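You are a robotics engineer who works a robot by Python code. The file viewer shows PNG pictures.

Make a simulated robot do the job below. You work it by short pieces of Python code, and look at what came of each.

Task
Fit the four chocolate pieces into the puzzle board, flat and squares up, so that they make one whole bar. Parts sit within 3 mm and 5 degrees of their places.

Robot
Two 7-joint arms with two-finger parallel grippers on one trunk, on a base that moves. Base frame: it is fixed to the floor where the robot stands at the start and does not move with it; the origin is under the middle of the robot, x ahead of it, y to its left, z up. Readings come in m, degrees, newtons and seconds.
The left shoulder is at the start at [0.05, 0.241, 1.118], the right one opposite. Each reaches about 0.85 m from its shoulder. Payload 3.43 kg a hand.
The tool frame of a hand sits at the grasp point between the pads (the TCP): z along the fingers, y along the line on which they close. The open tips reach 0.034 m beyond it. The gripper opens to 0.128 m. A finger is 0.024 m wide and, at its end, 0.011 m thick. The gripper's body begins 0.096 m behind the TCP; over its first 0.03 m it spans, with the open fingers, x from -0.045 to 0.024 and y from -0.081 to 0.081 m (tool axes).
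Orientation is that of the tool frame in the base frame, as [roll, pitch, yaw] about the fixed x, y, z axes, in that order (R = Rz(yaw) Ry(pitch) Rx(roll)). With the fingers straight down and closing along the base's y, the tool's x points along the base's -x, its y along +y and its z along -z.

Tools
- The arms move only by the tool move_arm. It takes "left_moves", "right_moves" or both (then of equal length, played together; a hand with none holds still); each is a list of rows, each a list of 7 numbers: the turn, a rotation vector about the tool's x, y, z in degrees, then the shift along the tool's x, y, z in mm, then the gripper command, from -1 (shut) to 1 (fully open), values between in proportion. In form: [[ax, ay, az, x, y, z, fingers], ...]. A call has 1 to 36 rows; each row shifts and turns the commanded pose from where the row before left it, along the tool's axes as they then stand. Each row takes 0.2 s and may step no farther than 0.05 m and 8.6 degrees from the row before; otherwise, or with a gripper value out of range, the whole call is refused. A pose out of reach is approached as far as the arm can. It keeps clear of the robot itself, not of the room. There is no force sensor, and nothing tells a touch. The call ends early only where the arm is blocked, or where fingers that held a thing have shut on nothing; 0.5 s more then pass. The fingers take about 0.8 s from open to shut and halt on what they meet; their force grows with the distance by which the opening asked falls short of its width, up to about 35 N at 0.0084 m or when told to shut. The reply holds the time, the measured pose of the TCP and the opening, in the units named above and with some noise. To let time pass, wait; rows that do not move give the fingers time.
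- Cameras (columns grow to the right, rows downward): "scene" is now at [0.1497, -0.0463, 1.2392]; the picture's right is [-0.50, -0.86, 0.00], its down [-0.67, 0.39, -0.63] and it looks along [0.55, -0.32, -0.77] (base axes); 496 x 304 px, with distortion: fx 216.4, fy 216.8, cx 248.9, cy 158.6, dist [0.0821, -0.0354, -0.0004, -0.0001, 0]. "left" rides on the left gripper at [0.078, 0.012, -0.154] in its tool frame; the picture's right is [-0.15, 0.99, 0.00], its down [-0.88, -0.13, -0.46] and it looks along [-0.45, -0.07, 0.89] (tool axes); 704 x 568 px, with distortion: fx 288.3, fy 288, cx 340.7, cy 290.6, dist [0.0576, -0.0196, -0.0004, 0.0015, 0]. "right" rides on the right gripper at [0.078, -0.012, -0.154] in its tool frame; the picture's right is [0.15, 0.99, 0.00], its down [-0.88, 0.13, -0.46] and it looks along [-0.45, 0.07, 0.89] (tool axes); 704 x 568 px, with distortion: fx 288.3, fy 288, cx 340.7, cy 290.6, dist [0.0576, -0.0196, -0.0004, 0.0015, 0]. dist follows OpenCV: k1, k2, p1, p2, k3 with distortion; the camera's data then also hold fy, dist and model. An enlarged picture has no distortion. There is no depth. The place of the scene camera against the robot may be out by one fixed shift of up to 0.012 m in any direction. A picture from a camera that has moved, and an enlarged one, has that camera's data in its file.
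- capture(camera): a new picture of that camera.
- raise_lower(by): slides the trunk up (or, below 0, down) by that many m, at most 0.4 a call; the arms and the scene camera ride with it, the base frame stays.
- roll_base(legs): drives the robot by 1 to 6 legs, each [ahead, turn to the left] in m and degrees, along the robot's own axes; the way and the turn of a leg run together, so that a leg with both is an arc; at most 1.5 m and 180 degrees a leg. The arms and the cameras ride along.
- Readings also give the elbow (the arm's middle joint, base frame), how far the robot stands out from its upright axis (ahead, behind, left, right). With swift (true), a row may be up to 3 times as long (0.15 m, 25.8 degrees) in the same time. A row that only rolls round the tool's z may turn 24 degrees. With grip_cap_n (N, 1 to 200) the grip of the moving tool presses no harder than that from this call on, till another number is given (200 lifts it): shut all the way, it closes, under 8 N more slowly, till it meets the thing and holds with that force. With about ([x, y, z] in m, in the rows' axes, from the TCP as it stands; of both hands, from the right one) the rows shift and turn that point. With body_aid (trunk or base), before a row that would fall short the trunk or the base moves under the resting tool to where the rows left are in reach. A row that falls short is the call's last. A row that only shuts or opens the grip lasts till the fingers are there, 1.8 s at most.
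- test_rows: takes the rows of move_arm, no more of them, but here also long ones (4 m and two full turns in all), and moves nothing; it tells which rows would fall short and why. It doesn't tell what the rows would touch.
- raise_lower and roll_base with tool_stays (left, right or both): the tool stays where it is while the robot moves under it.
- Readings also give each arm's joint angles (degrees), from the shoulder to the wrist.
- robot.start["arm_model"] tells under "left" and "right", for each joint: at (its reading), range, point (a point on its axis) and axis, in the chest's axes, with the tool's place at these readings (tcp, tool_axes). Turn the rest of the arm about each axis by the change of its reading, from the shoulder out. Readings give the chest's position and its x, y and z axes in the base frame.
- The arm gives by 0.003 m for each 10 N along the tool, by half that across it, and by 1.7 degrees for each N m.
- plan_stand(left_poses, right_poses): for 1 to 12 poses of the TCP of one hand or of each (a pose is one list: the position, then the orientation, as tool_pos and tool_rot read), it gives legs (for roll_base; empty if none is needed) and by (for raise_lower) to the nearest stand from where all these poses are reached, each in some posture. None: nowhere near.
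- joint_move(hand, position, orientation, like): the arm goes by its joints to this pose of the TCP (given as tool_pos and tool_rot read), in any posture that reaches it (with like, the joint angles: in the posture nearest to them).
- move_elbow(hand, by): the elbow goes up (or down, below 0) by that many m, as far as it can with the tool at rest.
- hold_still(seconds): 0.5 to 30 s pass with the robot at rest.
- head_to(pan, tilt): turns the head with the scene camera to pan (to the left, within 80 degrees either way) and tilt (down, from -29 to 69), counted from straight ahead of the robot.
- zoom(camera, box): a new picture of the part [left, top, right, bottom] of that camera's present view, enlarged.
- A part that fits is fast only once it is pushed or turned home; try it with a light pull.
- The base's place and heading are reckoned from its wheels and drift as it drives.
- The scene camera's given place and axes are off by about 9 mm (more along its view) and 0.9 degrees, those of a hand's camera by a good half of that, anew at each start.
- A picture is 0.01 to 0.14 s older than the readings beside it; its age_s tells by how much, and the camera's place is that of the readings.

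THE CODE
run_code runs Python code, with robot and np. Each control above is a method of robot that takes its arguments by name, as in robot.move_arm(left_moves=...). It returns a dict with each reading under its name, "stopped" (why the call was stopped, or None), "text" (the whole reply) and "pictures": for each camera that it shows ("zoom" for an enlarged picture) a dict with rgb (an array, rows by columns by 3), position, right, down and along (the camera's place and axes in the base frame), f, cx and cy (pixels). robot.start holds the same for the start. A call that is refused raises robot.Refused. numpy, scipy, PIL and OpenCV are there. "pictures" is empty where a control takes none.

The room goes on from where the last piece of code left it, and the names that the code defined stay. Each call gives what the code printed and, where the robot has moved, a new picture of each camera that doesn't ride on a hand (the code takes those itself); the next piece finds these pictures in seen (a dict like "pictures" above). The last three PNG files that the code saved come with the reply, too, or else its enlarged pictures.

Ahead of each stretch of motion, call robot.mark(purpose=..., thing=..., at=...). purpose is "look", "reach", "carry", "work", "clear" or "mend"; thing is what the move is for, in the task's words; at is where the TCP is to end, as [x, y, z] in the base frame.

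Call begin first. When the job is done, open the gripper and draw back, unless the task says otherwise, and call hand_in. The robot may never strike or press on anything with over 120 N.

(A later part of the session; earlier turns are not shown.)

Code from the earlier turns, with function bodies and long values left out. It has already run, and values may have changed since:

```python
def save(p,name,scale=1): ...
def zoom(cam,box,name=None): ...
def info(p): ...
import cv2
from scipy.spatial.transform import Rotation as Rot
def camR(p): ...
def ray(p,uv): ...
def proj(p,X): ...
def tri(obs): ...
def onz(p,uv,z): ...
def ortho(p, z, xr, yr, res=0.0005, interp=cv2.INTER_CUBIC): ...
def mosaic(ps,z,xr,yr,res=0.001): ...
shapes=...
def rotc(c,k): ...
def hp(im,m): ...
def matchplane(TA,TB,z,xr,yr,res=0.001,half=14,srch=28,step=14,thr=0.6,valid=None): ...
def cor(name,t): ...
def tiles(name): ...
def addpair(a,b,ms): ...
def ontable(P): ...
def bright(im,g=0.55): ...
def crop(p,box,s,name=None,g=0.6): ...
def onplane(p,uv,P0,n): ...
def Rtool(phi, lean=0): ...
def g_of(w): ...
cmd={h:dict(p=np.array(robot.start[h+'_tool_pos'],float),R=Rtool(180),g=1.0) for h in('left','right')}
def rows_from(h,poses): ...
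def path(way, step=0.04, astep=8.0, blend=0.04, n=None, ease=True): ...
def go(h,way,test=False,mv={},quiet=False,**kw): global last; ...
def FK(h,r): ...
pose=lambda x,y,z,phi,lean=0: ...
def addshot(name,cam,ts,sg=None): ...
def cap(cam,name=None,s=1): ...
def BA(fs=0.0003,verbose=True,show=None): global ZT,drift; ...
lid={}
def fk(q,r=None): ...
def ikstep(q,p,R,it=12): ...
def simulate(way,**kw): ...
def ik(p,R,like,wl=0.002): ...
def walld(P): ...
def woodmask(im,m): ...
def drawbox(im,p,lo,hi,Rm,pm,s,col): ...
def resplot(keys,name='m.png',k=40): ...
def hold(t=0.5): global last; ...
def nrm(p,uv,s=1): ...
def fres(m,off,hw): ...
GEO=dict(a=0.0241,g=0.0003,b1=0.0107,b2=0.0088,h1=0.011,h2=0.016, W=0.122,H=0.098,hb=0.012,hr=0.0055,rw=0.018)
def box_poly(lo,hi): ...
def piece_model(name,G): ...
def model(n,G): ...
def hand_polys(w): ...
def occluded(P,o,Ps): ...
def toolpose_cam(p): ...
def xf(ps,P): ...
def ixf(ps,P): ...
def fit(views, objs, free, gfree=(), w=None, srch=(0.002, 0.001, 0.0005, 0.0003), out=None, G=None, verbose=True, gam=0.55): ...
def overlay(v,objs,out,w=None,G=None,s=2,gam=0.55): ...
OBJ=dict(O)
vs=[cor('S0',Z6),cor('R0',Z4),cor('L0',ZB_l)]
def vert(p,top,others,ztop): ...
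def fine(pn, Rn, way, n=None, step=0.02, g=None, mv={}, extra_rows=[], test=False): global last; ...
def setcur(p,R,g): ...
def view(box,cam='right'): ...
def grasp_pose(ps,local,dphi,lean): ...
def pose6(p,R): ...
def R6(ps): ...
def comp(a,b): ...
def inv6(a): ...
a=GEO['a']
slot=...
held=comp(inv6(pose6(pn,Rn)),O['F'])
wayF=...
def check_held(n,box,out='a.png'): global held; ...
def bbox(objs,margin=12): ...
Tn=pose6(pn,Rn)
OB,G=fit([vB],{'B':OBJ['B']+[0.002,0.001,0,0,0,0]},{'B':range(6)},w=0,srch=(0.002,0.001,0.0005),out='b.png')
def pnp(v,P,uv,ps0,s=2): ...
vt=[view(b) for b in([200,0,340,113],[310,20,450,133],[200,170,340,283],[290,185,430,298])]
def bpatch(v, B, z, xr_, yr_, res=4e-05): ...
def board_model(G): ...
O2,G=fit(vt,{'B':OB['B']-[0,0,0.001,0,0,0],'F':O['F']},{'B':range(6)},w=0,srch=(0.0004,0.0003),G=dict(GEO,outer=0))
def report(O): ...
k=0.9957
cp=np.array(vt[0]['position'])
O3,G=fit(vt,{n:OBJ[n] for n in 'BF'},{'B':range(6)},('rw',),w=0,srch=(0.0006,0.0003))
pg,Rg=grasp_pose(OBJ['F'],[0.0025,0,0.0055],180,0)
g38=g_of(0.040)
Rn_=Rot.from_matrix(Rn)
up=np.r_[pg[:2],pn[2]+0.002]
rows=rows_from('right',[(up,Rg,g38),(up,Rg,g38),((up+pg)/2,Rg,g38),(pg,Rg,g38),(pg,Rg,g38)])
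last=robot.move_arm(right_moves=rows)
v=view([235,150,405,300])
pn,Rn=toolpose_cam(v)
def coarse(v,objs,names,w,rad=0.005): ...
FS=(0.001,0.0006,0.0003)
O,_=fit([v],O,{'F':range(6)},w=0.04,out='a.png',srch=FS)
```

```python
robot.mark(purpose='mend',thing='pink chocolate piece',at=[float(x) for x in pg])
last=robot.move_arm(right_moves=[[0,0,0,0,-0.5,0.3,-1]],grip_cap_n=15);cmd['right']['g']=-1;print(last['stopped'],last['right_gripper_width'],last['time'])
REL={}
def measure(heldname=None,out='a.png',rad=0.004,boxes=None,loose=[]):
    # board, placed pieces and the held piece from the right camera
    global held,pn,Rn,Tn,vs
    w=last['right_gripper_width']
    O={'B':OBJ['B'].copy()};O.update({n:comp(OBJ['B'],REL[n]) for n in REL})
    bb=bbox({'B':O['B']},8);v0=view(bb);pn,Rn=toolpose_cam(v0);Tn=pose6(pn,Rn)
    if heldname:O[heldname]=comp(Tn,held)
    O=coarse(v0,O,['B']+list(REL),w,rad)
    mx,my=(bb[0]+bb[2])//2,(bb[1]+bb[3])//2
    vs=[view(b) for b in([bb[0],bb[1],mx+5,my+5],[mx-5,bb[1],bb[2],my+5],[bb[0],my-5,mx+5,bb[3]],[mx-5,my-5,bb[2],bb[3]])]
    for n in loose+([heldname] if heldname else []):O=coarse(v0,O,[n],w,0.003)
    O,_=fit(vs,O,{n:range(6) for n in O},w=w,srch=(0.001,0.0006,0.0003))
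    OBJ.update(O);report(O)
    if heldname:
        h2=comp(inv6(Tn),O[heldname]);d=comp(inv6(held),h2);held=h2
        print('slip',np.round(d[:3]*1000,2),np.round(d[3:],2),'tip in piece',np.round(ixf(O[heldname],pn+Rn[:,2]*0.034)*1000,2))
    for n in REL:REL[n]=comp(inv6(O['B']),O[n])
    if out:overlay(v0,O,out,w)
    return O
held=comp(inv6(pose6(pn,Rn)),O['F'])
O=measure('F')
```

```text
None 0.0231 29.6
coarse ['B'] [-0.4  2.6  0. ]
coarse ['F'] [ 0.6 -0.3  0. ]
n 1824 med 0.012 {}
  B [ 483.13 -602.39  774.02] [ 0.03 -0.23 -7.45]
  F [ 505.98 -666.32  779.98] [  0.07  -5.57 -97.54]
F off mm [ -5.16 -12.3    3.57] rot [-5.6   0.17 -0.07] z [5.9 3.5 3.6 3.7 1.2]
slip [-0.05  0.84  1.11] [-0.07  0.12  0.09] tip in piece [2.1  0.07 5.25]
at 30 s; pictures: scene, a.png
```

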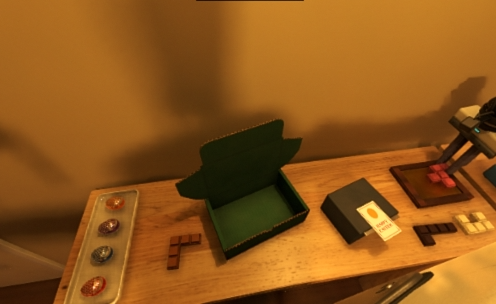

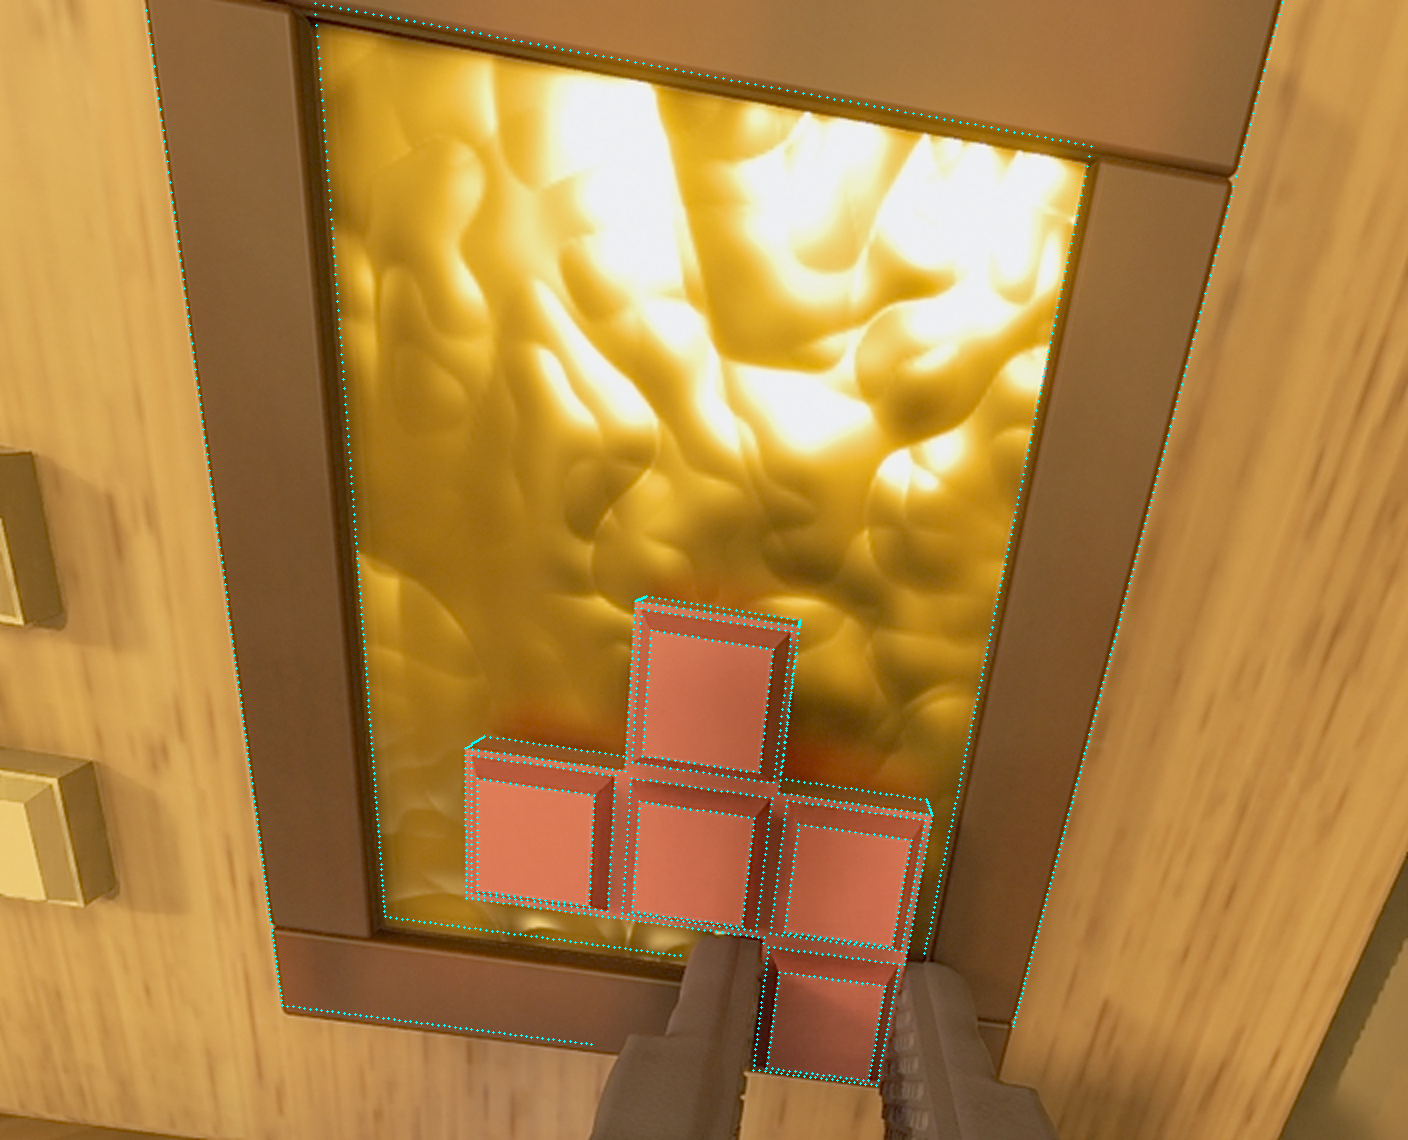

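```python
def coarse(v,objs,names,w,rad=0.005):
    objs={n:np.array(p,float) for n,p in objs.items()};M={n:model(n,GEO) for n in objs};o=np.array(v['position'])
    im=cv2.GaussianBlur(np.sqrt(v['rgb'].astype(np.float32)+4),(0,0),1.2);gy,gx=np.gradient(im,axis=(0,1));N=[];PP=[]
    for n in names:
        segs=[np.linspace(p,q,int(np.linalg.norm(q-p)/0.003)+3) for p,q in M[n][0]]
        P=xf(objs[n],np.vstack([s[1:-1] for s in segs]));P2=xf(objs[n],np.vstack([s[2:] for s in segs]));ok=np.ones(len(P),bool)
        for m in objs:ok&=~occluded(ixf(objs[m],P),ixf(objs[m],o),M[m][1])
        if w is not None:
            tp,tR=toolpose_cam(v);ok&=~occluded((P-tp)@tR,(o-tp)@tR,hand_polys(w))
        if not ok.any():continue
        uv=proj(v,P[ok]);t=proj(v,P2[ok])-uv;t/=np.linalg.norm(t,axis=1)[:,None];N.append(np.c_[-t[:,1],t[:,0]]);PP.append(P[ok])
    N=np.vstack(N);PP=np.vstack(PP);best=(-1,None);h,wd=im.shape[:2];c=PP.mean(0);dr=(c-o)/(c-o)[2];Rc=camR(v)
    g=np.arange(-rad,rad+1e-6,0.00025);D0=np.array([(x,y,0) for x in g for y in g])
    for dz in np.arange(-0.004,0.0041,0.001):
        D=D0+dz*dr;C=(PP[None]+D[:,None]-o)@Rc
        j=np.round(C[...,0]/C[...,2]*v['f']+v['cx']).astype(int).clip(0,wd-1);i=np.round(C[...,1]/C[...,2]*v['f']+v['cy']).astype(int).clip(0,h-1)
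        s=np.log1p(np.linalg.norm(gx[i,j]*N[:,:1]+gy[i,j]*N[:,1:],axis=2)/0.7).sum(1)
        if s.max()>best[0]:best=(s.max(),D[s.argmax()])
    for n in names:objs[n][:3]+=best[1]
    print('coarse',names,np.round(best[1]*1000,1))
    return objs
O=measure('F')
```

```text
coarse ['B'] [-0.2 -1.7  0. ]
coarse ['F'] [-0.1 -0.4 -1. ]
n 1803 med 0.012 {}
  B [ 482.93 -604.13  773.98] [ 0.05 -0.11 -7.45]
  F [ 505.96 -666.33  779.96] [  0.04  -5.57 -97.54]
F off mm [ -5.2  -10.56   3.64] rot [-5.62  0.08 -0.08] z [6.  3.6 3.6 3.7 1.3]
slip [ 0.01 -0.01 -0.02] [-0.03 -0.   -0.01] tip in piece [2.09 0.08 5.26]
at 30 s; pictures: a.png
```

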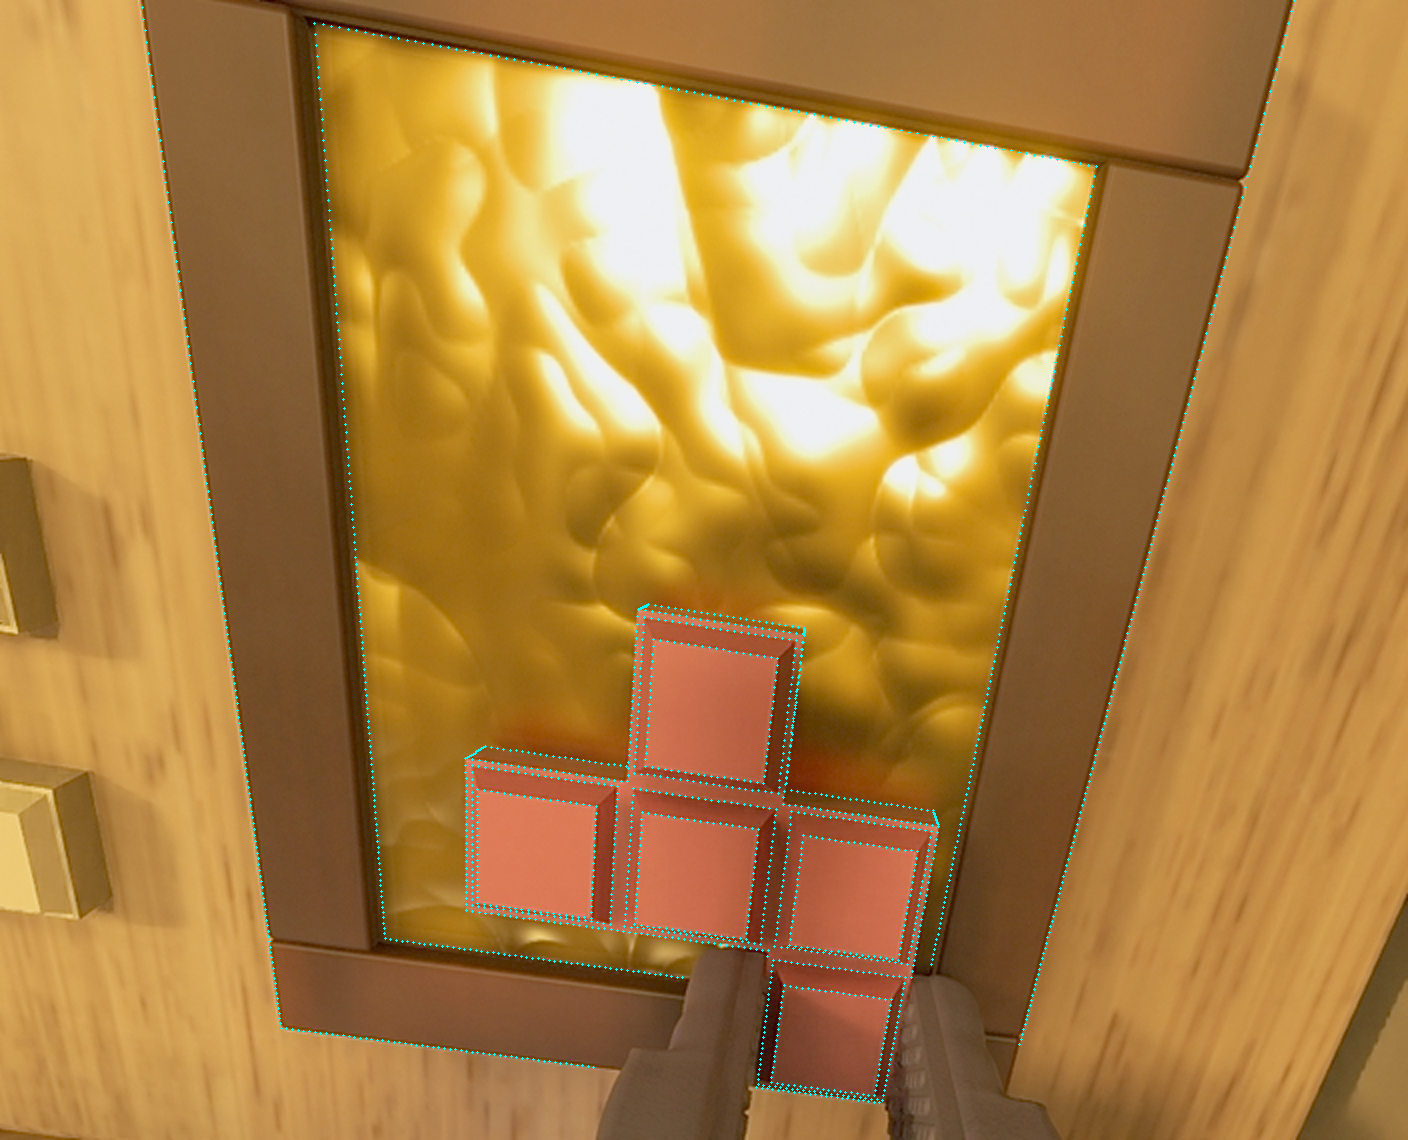

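```python
def tgt(n,off,rot=(0,0,0)):
    s=slot[n].copy();cen=np.array([[-r*a,-c*a,0] for r,c in shapes[n]]).mean(0);c=xf(s,cen)
    Rr=Rot.from_rotvec(rot,degrees=True);s=pose6(c+Rr.apply(s[:3]-c)+np.array(off)/1000,Rr*R6(s))
    T=comp(comp(OBJ['B'],s),inv6(held));return T[:3],R6(T)
way=[tgt('F',(-2,2.2,6),(-3,0,0)),tgt('F',(-1,1.4,2.0))]
robot.mark(purpose='mend',thing='pink chocolate piece',at=[float(x) for x in way[-1][0]])
fine(pn,Rn,way,n=6,extra_rows=[[0,0,0,0,0,0,-1]]*2)
O=measure('F')
```

```text
8 rows t 31.3 stopped None asked [ 5.1963  7.4092 -3.9708] read [ 6.   7.1 -4. ] pos [0.5134, -0.6579, 0.815] [179.7, 0.4, 82.1] w 0.0231 elbow [0.2768, -0.5203, 1.1805]
coarse ['B'] [ 0.  -0.2  0. ]
coarse ['F'] [0. 0. 0.]
n 2109 med 0.013 {}
  B [ 482.81 -604.27  773.71] [ 0.  -0.2 -7.5]
  F [ 512.54 -656.86  776.03] [  0.25  -0.26 -97.56]
F off mm [ 0.21 -0.03  2.06] rot [-0.26 -0.05 -0.06] z [2.2 2.1 2.1 2.  1.9]
slip [-0.01  0.    0.02] [ 0.04 -0.02 -0.  ] tip in piece [2.1  0.08 5.25]
at 31 s; pictures: scene, a.png
```

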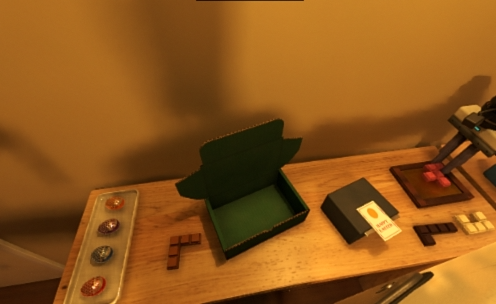

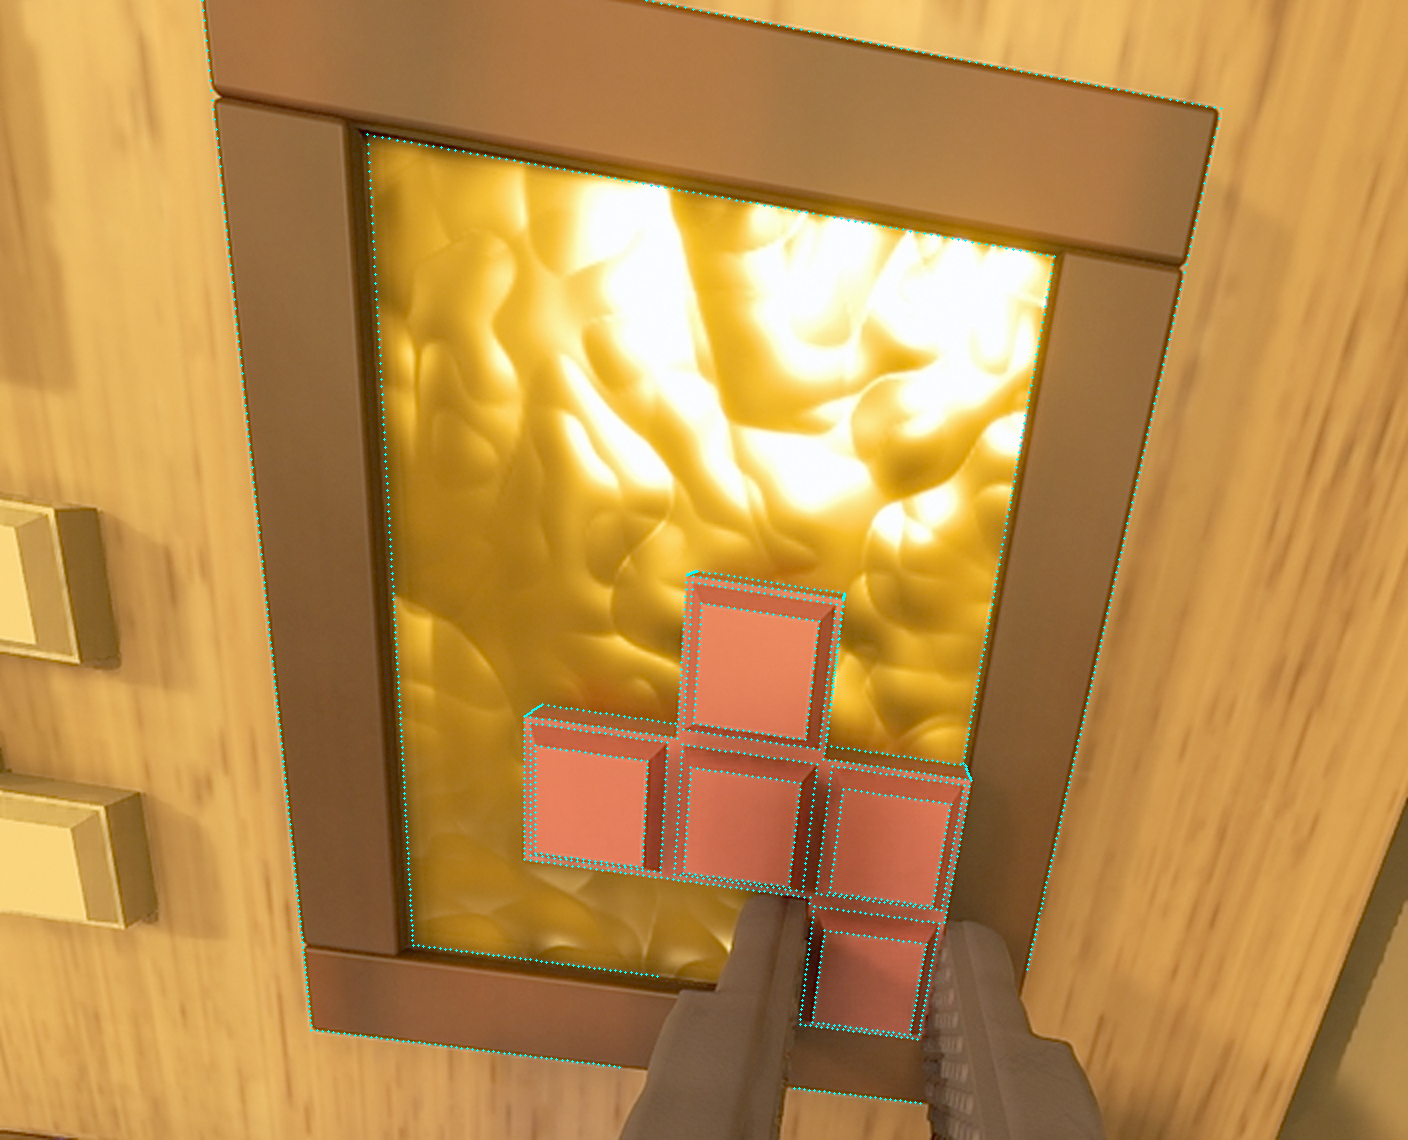

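```python
way=[tgt('F',(0.1,0.1,0.7))]
robot.mark(purpose='carry',thing='pink chocolate piece',at=[float(x) for x in way[-1][0]])
fine(pn,Rn,way,n=1,extra_rows=[[0,0,0,0,0,0,-1]])
O=measure('F',out=None)
```

```text
2 rows t 31.8 stopped None asked [-0.05   -0.0234 -1.4982] read [-1.3  1.3 -0.8] pos [0.5121, -0.6566, 0.8142] [179.6, -0.1, 82.2] w 0.0231 elbow [0.2766, -0.5169, 1.1793]
coarse ['B'] [0.3 0.5 0. ]
coarse ['F'] [0. 0. 0.]
n 2176 med 0.014 {}
  B [ 483.13 -603.73  773.19] [-0.09 -0.15 -7.42]
  F [ 512.46 -655.43  774.7 ] [  0.36   0.13 -97.5 ]
F off mm [-0.35  0.76  1.36] rot [ 0.23 -0.21 -0.09] z [1.3 1.4 1.3 1.3 1.4]
slip [ 0.   -0.01 -0.  ] [-0.04 -0.02 -0.01] tip in piece [2.1  0.09 5.25]
at 32 s; pictures: scene, 146_zoom.png, 147_zoom.png, 148_zoom.png
```

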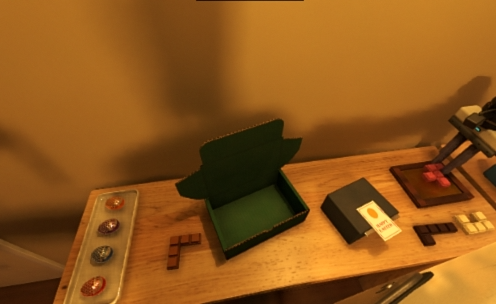

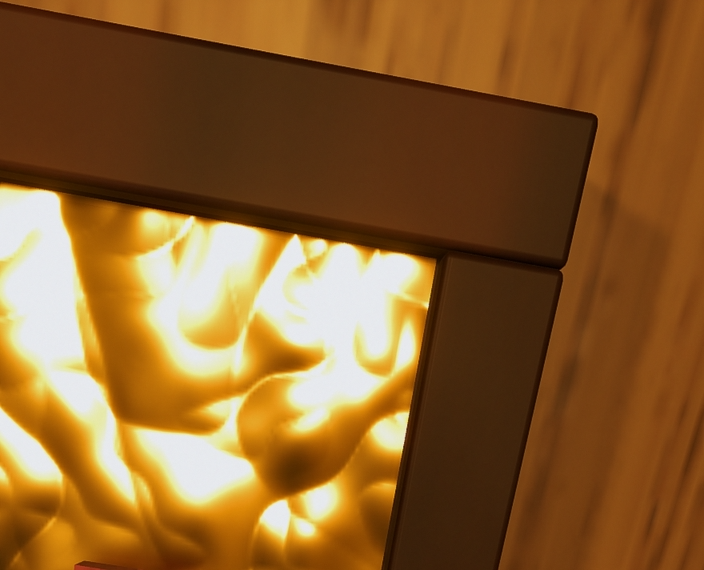

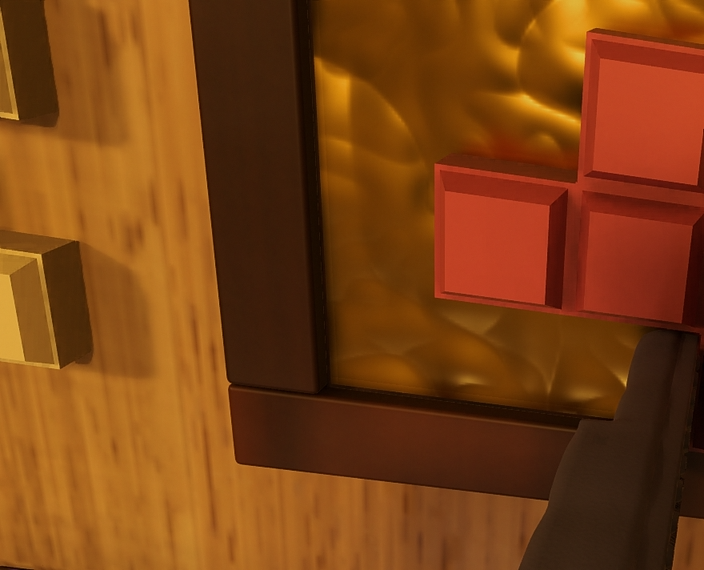

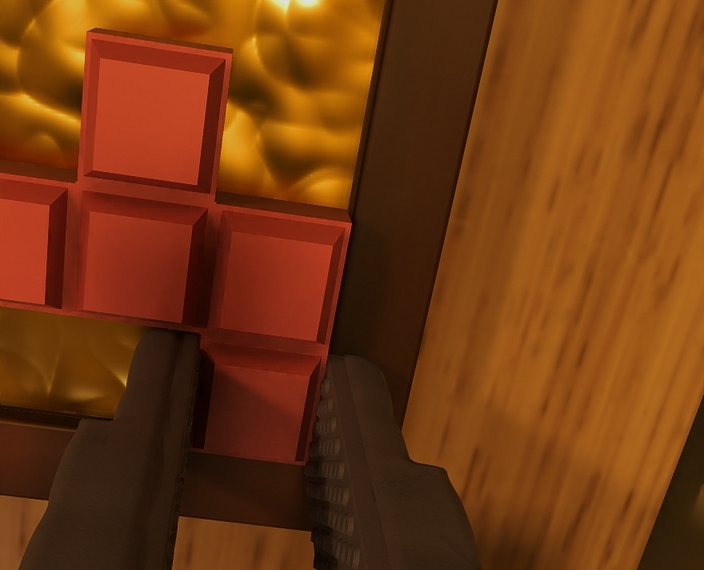

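```python
hold(1.0)
O=measure('F',out=None)
save(np.zeros((8,8,3),np.uint8),'n.png')
```

```text
hold t 32.8 pos [0.5119, -0.6567, 0.8143] err mm [-0.2179  2.05    0.5165] rot err [ 0.1083 -0.2595 -0.1245] w 0.0231 chest [0.1419, 0.0143, 1.1982]
coarse ['B'] [ 0.4 -0.2  1. ]
coarse ['F'] [0. 0. 0.]
n 2180 med 0.014 {}
  B [ 483.63 -603.99  773.74] [-0.06 -0.18 -7.42]
  F [ 512.26 -655.53  774.79] [  0.35   0.13 -97.52]
F off mm [-1.07  0.82  0.91] rot [ 0.2  -0.17 -0.1 ] z [0.9 1.  0.9 0.8 1. ]
slip [ 0.01  0.01 -0.  ] [ 0.02  0.   -0.01] tip in piece [2.1  0.09 5.25]
at 33 s; pictures: scene, n.png
```

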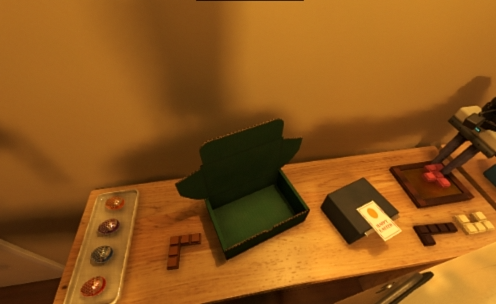

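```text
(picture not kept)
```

```python
way=[tgt('F',(0.3,1.0,0.6))]
robot.mark(purpose='carry',thing='pink chocolate piece',at=[float(x) for x in way[-1][0]])
fine(pn,Rn,way,n=1,extra_rows=[[0,0,0,0,0,0,-1]]*3)
O=measure('F',out=None)
save(np.zeros((8,8,3),np.uint8),'n.png')
```

```text
4 rows t 33.7 stopped None asked [ 1.5612  0.1447 -0.2735] read [ 1.5 -0.8 -0.8] pos [0.5134, -0.6575, 0.8135] [179.7, -0.2, 82.2] w 0.0231 elbow [0.279, -0.5186, 1.1832]
coarse ['B'] [ 0.4 -0.2  1. ]
coarse ['F'] [0. 0. 0.]
n 2120 med 0.014 {}
  B [ 484.07 -604.03  774.17] [ 0.05 -0.11 -7.49]
  F [ 514.21 -656.19  774.79] [  0.28   0.2  -97.57]
F off mm [0.56 0.45 0.6 ] rot [ 0.15 -0.17 -0.08] z [0.6 0.7 0.6 0.5 0.7]
slip [-0.    0.01 -0.  ] [ 0.03  0.01 -0.01] tip in piece [2.1  0.08 5.25]
at 34 s; pictures: scene, n.png
```

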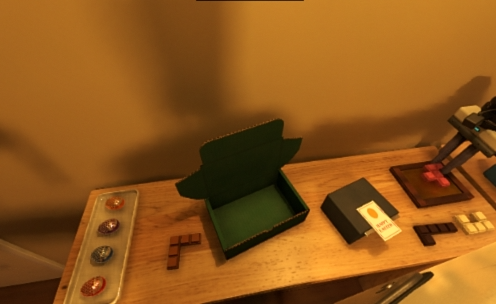

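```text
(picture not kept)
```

```python
robot.mark(purpose='clear',thing='pink chocolate piece',at=[float(x) for x in pn])
g=g_of(0.036);last=robot.move_arm(right_moves=[[0,0,0,0,0,0,g]]);cmd['right']['g']=g;print(last['stopped'],last['right_gripper_width'],last['time'])
REL['F']=comp(inv6(OBJ['B']),OBJ['F'])
O=measure(loose=['F'])
setcur(pn,Rtool(82.4,0),g)
print(OBJ['V'])
for lean in(0,4):
  for dx in(0,-0.004):
    pg,Rg=grasp_pose(OBJ['V'],[dx,-a,0.003],180,lean)
    fl=np.array([lid['lid top L'],lid['flap top'],lid['flap low'],lid['tuck side'],[0.587,0.017,0.83]])
    print(lean,dx,pg,'\n',Rg.inv().apply(fl-pg)*1000)
z=zoom('scene',[380,70,496,200]);save(bright(z['rgb']),'s.png',2)
```

```text
None 0.0356 34.6
coarse ['B', 'F'] [-0.4 -0.3  1. ]
coarse ['F'] [0. 0. 0.]
n 2209 med 0.013 {}
  B [ 483.65 -604.33  775.26] [ 0.01 -0.03 -7.28]
  F [ 513.86 -656.58  775.49] [  0.01  -0.04 -97.43]
F off mm [0.49 0.27 0.2 ] rot [-0.04  0.02 -0.16] z [0.2 0.2 0.2 0.2 0.2]
[  0.53     0.1092   0.7605   0.       0.     -11.2946]
0 0 [0.5252 0.0856 0.7975] 
 [[ -73.5235  -65.4466 -164.9005]
 [ -52.2727  -12.0063 -138.7671]
 [ -52.6887  -11.7145  -93.6046]
 [ -74.2675  -71.5087 -212.7426]
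 [ -73.9992  -55.1848  -32.4835]]
0 -0.004 [0.5213 0.0864 0.7975] 
 [[ -77.5235  -65.4466 -164.9005]
 [ -56.2727  -12.0063 -138.7671]
 [ -56.6887  -11.7145  -93.6046]
 [ -78.2675  -71.5087 -212.7426]
 [ -77.9992  -55.1848  -32.4835]]
4 0 [0.5229 0.0861 0.7974] 
 [[ -87.219   -65.4466 -159.2872]
 [ -64.1969  -12.0063 -134.6999]
 [ -61.4616  -11.7145  -89.6184]
 [ -91.2985  -71.5087 -206.9609]
 [ -78.4566  -55.1848  -27.1596]]
4 -0.004 [0.519  0.0869 0.7974] 
 [[ -91.2092  -65.4466 -159.0082]
 [ -68.1872  -12.0063 -134.4209]
 [ -65.4518  -11.7145  -89.3393]
 [ -95.2887  -71.5087 -206.6819]
 [ -82.4469  -55.1848  -26.8806]]
at 35 s; pictures: scene, a.png, s.png
```

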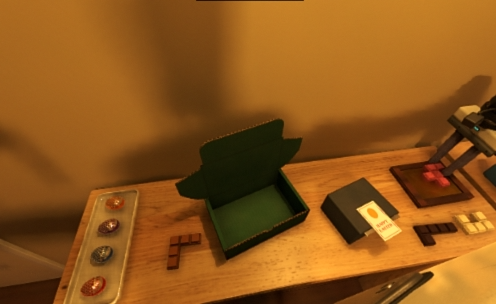

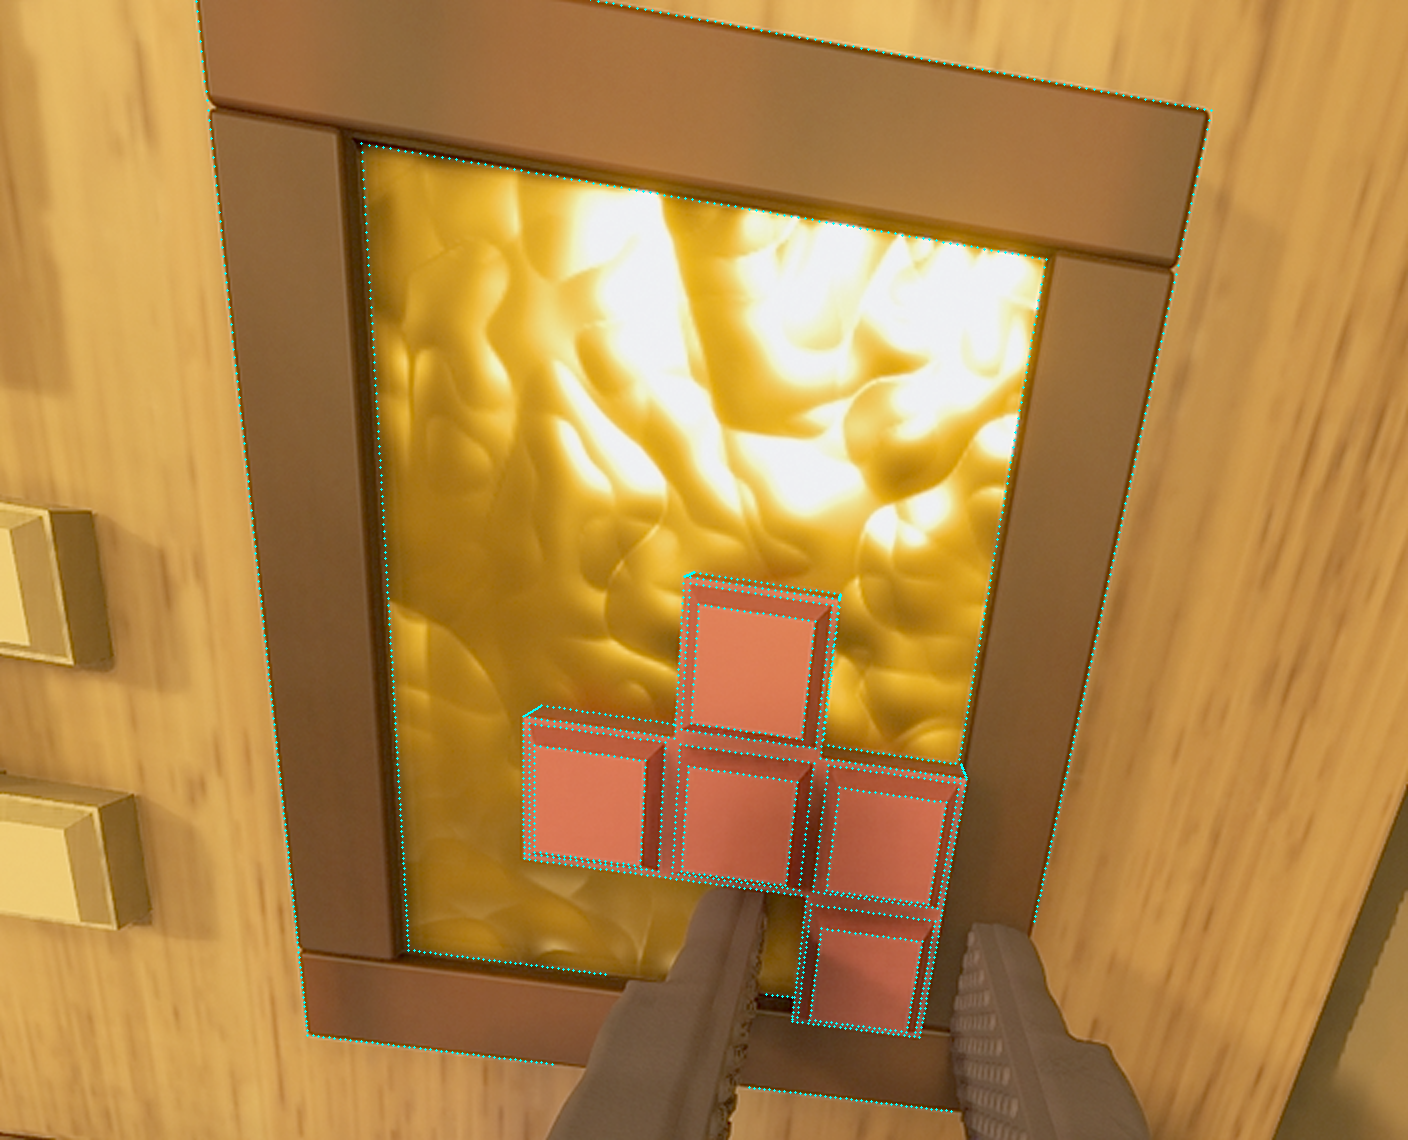

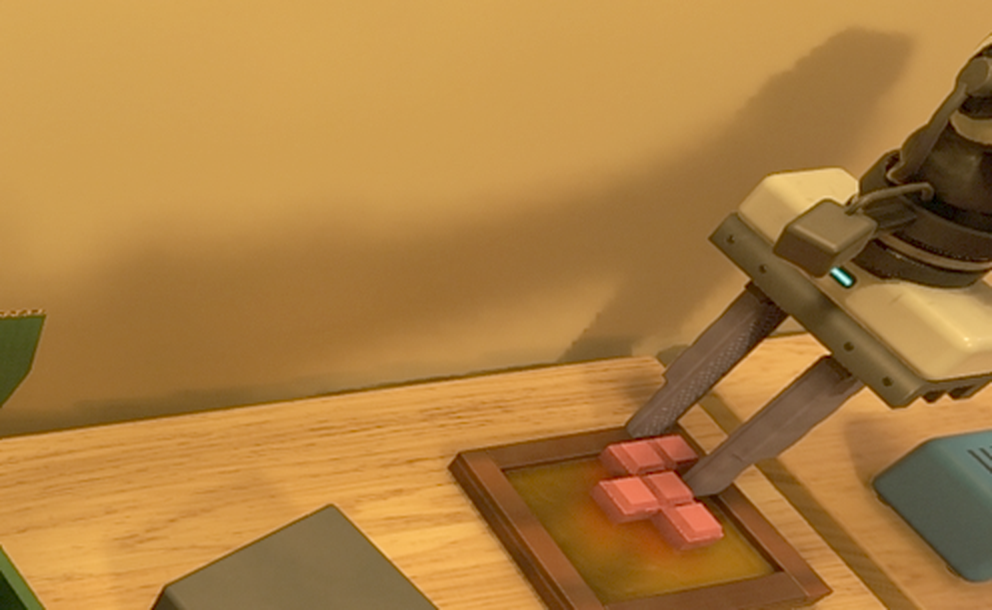

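```python
ps=path([wayF[0]]+wayF[1:],blend=0.07)
for i,(p,R,g) in enumerate(ps): print(i+1,p,np.round(R.as_euler('xyz',degrees=True),1),repr(float(g)))
```

```text
1 [0.6507 0.1298 0.8919] [-180.    4. -178.] -1.0
2 [0.6381 0.1455 0.9157] [ 180.    4. -178.] -1.0
3 [0.6133 0.1591 0.9417] [ 180.    4. -179.] -0.9999999999999999
4 [0.578  0.1611 0.9574] [180.    4.  178.6] -1.0
5 [0.5406 0.1551 0.9659] [180.    4.  175.5] -1.0000000000000002
6 [0.5085 0.1349 0.9723] [180.    4.  170.9] -1.0
7 [0.4905 0.1009 0.9759] [180.    4.  165.5] -1.0
8 [0.4841 0.0626 0.9772] [180.    4.  160.2] -1.0
9 [0.4792 0.024  0.9782] [180.   4. 155.] -1.0
10 [ 0.4752 -0.0147  0.979 ] [180.    4.  149.8] -1.0
11 [ 0.4733 -0.0536  0.9796] [180.    4.  144.9] -1.0
12 [ 0.4734 -0.0926  0.9799] [180.    4.  140.1] -1.0
13 [ 0.4754 -0.1314  0.98  ] [180.    4.  135.5] -1.0
14 [ 0.478  -0.1703  0.98  ] [180.   4. 131.] -1.0
15 [ 0.4806 -0.2092  0.98  ] [-180.     4.   126.4] -1.0
16 [ 0.4832 -0.248   0.98  ] [180.    4.  121.9] -1.0
17 [ 0.4858 -0.2869  0.98  ] [180.    4.  117.4] -1.0
18 [ 0.4884 -0.3257  0.9788] [180.   4. 113.] -1.0
19 [ 0.491  -0.3644  0.9759] [180.   4. 109.] -1.0
20 [ 0.4936 -0.403   0.9713] [180.    4.  105.3] -1.0
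21 [ 0.4962 -0.4414  0.9652] [180.    4.  101.9] -1.0
22 [ 0.4989 -0.4797  0.959 ] [180.    4.   98.5] -1.0
23 [ 0.5015 -0.5181  0.9528] [180.    4.   95.1] -1.0
24 [ 0.5041 -0.5565  0.9466] [180.    4.   91.7] -1.0
25 [ 0.5067 -0.5948  0.9403] [180.    4.   88.2] -1.0
26 [ 0.5092 -0.6314  0.9279] [180.   4.  85.] -1.0
27 [ 0.5109 -0.6563  0.8991] [180.    4.   82.8] -1.0
28 [ 0.5111 -0.6594  0.8644] [180.    4.   82.5] -1.0
29 [ 0.5111 -0.6594  0.8411] [180.    4.   82.5] -1.0
30 [ 0.5111 -0.6594  0.8294] [180.    4.   82.5] -1.0
at 35 s; pictures: none, as the robot has not moved
```

```python
def rows_from(h,poses):
    p=cmd[h]['p'];R=cmd[h]['R'];rows=[]
    for q,S,g in poses:
        rows.append([round(float(x),4) for x in(*(R.inv()*S).as_rotvec(degrees=True),*R.inv().apply(q-p)*1000,g)]);p,R=q,S
    return rows
pg,Rg=grasp_pose(OBJ['V'],[-0.005,-a,0.003],180,2);gV=g_of(0.086);g0=cmd['right']['g']
way=[[pn[0],pn[1],0.86,82.4,0,g0],[0.50,-0.60,0.93,88,0,g0],[0.475,-0.3,0.935,125,1,gV],[0.475,0.02,0.935,163,2,gV],[pg[0]-0.006,pg[1],0.895,168.7,2,gV],[pg[0],pg[1],pg[2]+0.028,168.7,2,gV]]
r=go('right',way,test=True,blend=0.05,step=0.045)
if 'every row' in r['text']:
    robot.mark(purpose='reach',thing='brown chocolate piece',at=[float(x) for x in pg])
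    go('right',way,blend=0.05,step=0.045);hold(0.5)
def look(n,out='a.png',rad=0.006):
    global pn,Rn,Tn,held
    w=last['right_gripper_width'];v=view(bbox({n:OBJ[n]},16));pn,Rn=toolpose_cam(v);Tn=pose6(pn,Rn)
    O=coarse(v,{n:OBJ[n]},[n],w,rad);O,_=fit([v],O,{n:range(6)},w=w,out=out,srch=FS);OBJ.update(O);held=comp(inv6(Tn),O[n])
    print('tip in piece',ixf(O[n],pn+Rn[:,2]*0.034)*1000,comp(inv6(O[n]),Tn)[3:])
look('V');cap('right','r.png');
```

```text
22 every row is in reach
22 rows; t 39.4 stopped None pos [0.5201, 0.0881, 0.8248] err mm [ 0.9247  1.2792 -0.6958] rot err [-0.3333 -0.1371 -0.111 ] w 0.0854
  joints [81.3, 12.3, -105.2, 98.7, -103.3, 75.7, -67.3] elbow [0.5469, -0.1938, 1.1443] chest [0.1424, 0.014, 1.1946] [0.1387, 0.0178, 11.7]
hold t 39.9 pos [0.5202, 0.0878, 0.8249] err mm [ 1.0247  0.9792 -0.5958] rot err [-0.2353 -0.1568 -0.1073] w 0.0854 chest [0.1424, 0.0139, 1.1946]
coarse ['V'] [0.8 1.  0. ]
n 941 med 0.014 {}
  V [530.79 110.23 760.5 ] [  0.18   0.07 -11.32]
tip in piece [ -4.9458 -22.2219  30.2558] [-179.6654    2.1348  179.8643]
at 40 s; pictures: scene, a.png, r.png
```

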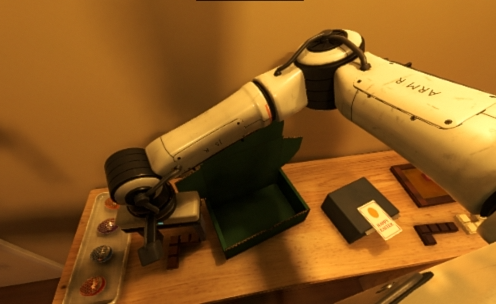

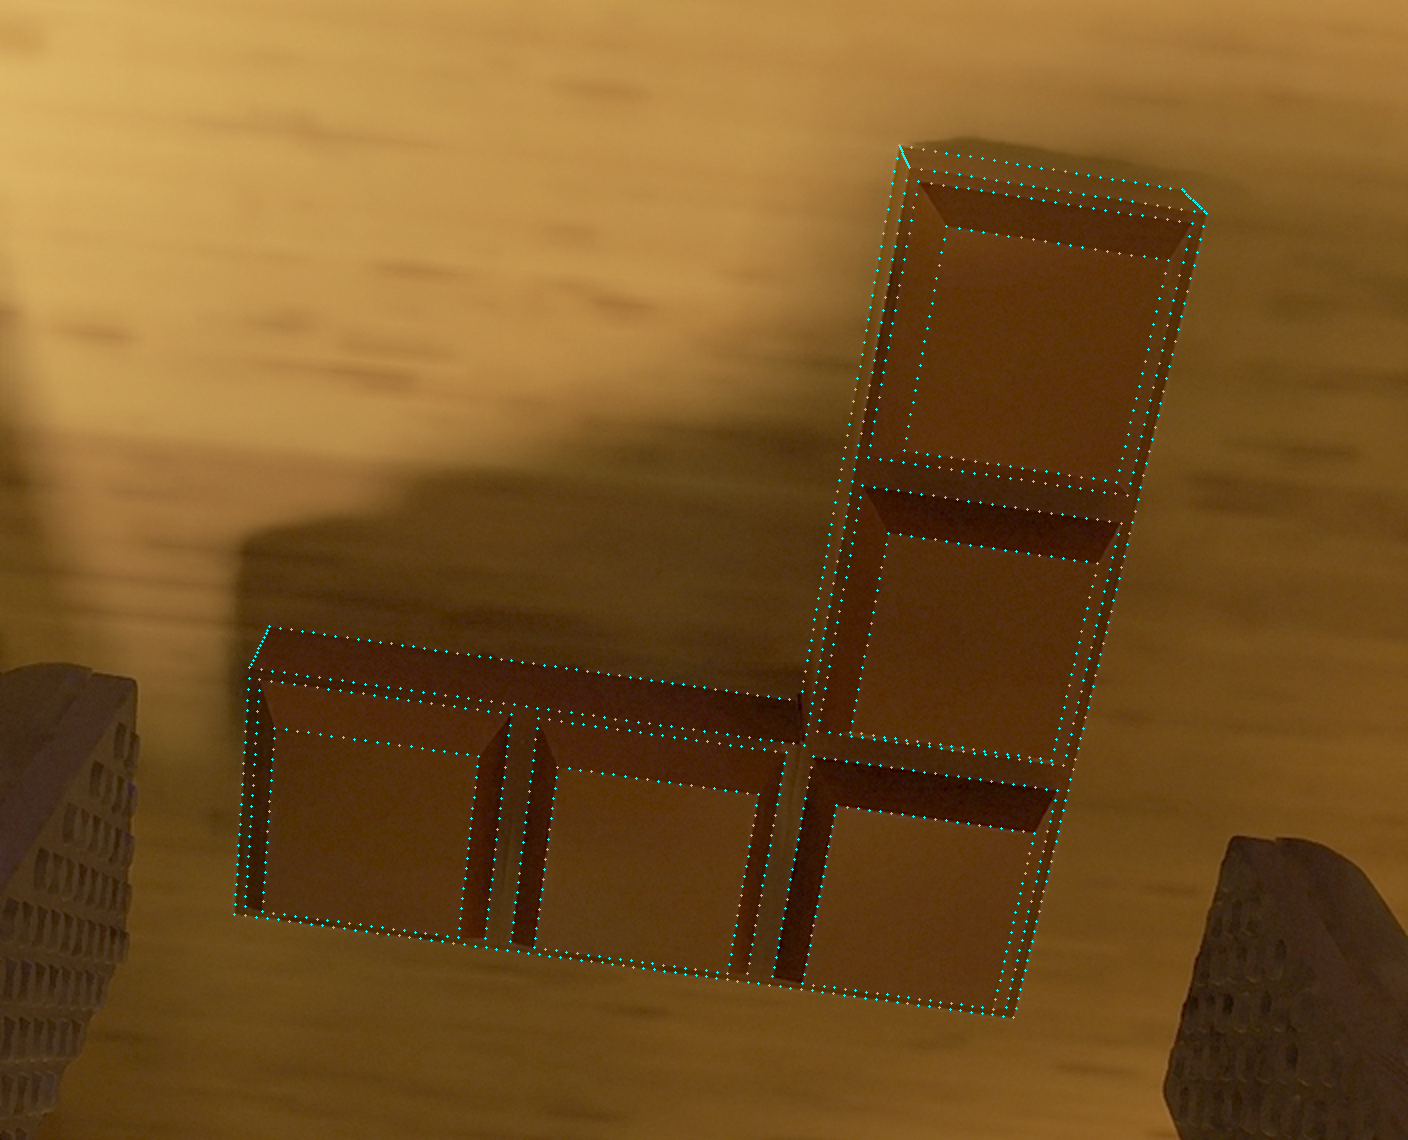

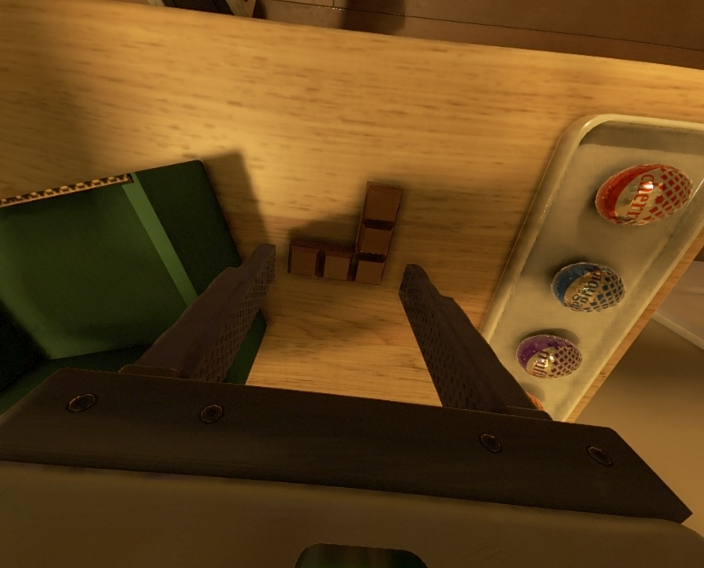

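```python
pg,Rg=grasp_pose(OBJ['V'],[-0.005,-a,0.003],180,2)
robot.mark(purpose='reach',thing='brown chocolate piece',at=[float(x) for x in pg])
fine(pn,Rn,[(pg,Rg)],n=4,extra_rows=[[0,0,0,0,0,0,round(gV,4)],[0,0,0,0,0,0,-1]],mv=dict(grip_cap_n=20))
look('V')
T=comp(comp(OBJ['B'],slot['V']),inv6(held));print(T)
setcur(pn,Rtool(168.7,2),-1)
wayV=[[pn[0]-0.004,pn[1],0.86,168.7,2,-1],[0.48,0.06,0.905,160,2,-1],[0.46,-0.1,0.91,120,2,-1],[0.45,-0.45,0.91,30,2,-1],[T[0],T[1]+0.03,0.90,-7.3,2,-1],[T[0],T[1],T[2]+0.05,-7.3,2,-1]]
go('right',wayV,test=True,blend=0.06,step=0.032);
```

```text
6 rows t 42.4 stopped None asked [ -0.4033  -1.9613 -27.2586] read [  2.6  -1.7 -28.7] pos [0.5228, 0.0861, 0.7962] [179.8, 1.7, 168.5] w 0.0706 elbow [0.5409, -0.1948, 1.1258]
coarse ['V'] [-0.9 -1.8  1. ]
n 845 med 0.012 {}
  V [530.1  108.37 760.83] [  0.06   0.11 -11.34]
tip in piece [ -3.0869 -23.9624   1.5447] [179.934    1.6957 179.7723]
[  0.4488  -0.6243   0.8108 179.9404   1.6665  -7.5038]
28 right hand would fall short: row 13 (row 13: joint 4 at its end (1 is at the shoulder); short by 0.022 m and 5.0 degrees; another posture of the arm reaches the last pose; with body_aid the robot looks for a place from which the rows are in reach)
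at 42 s; pictures: scene, a.png
```

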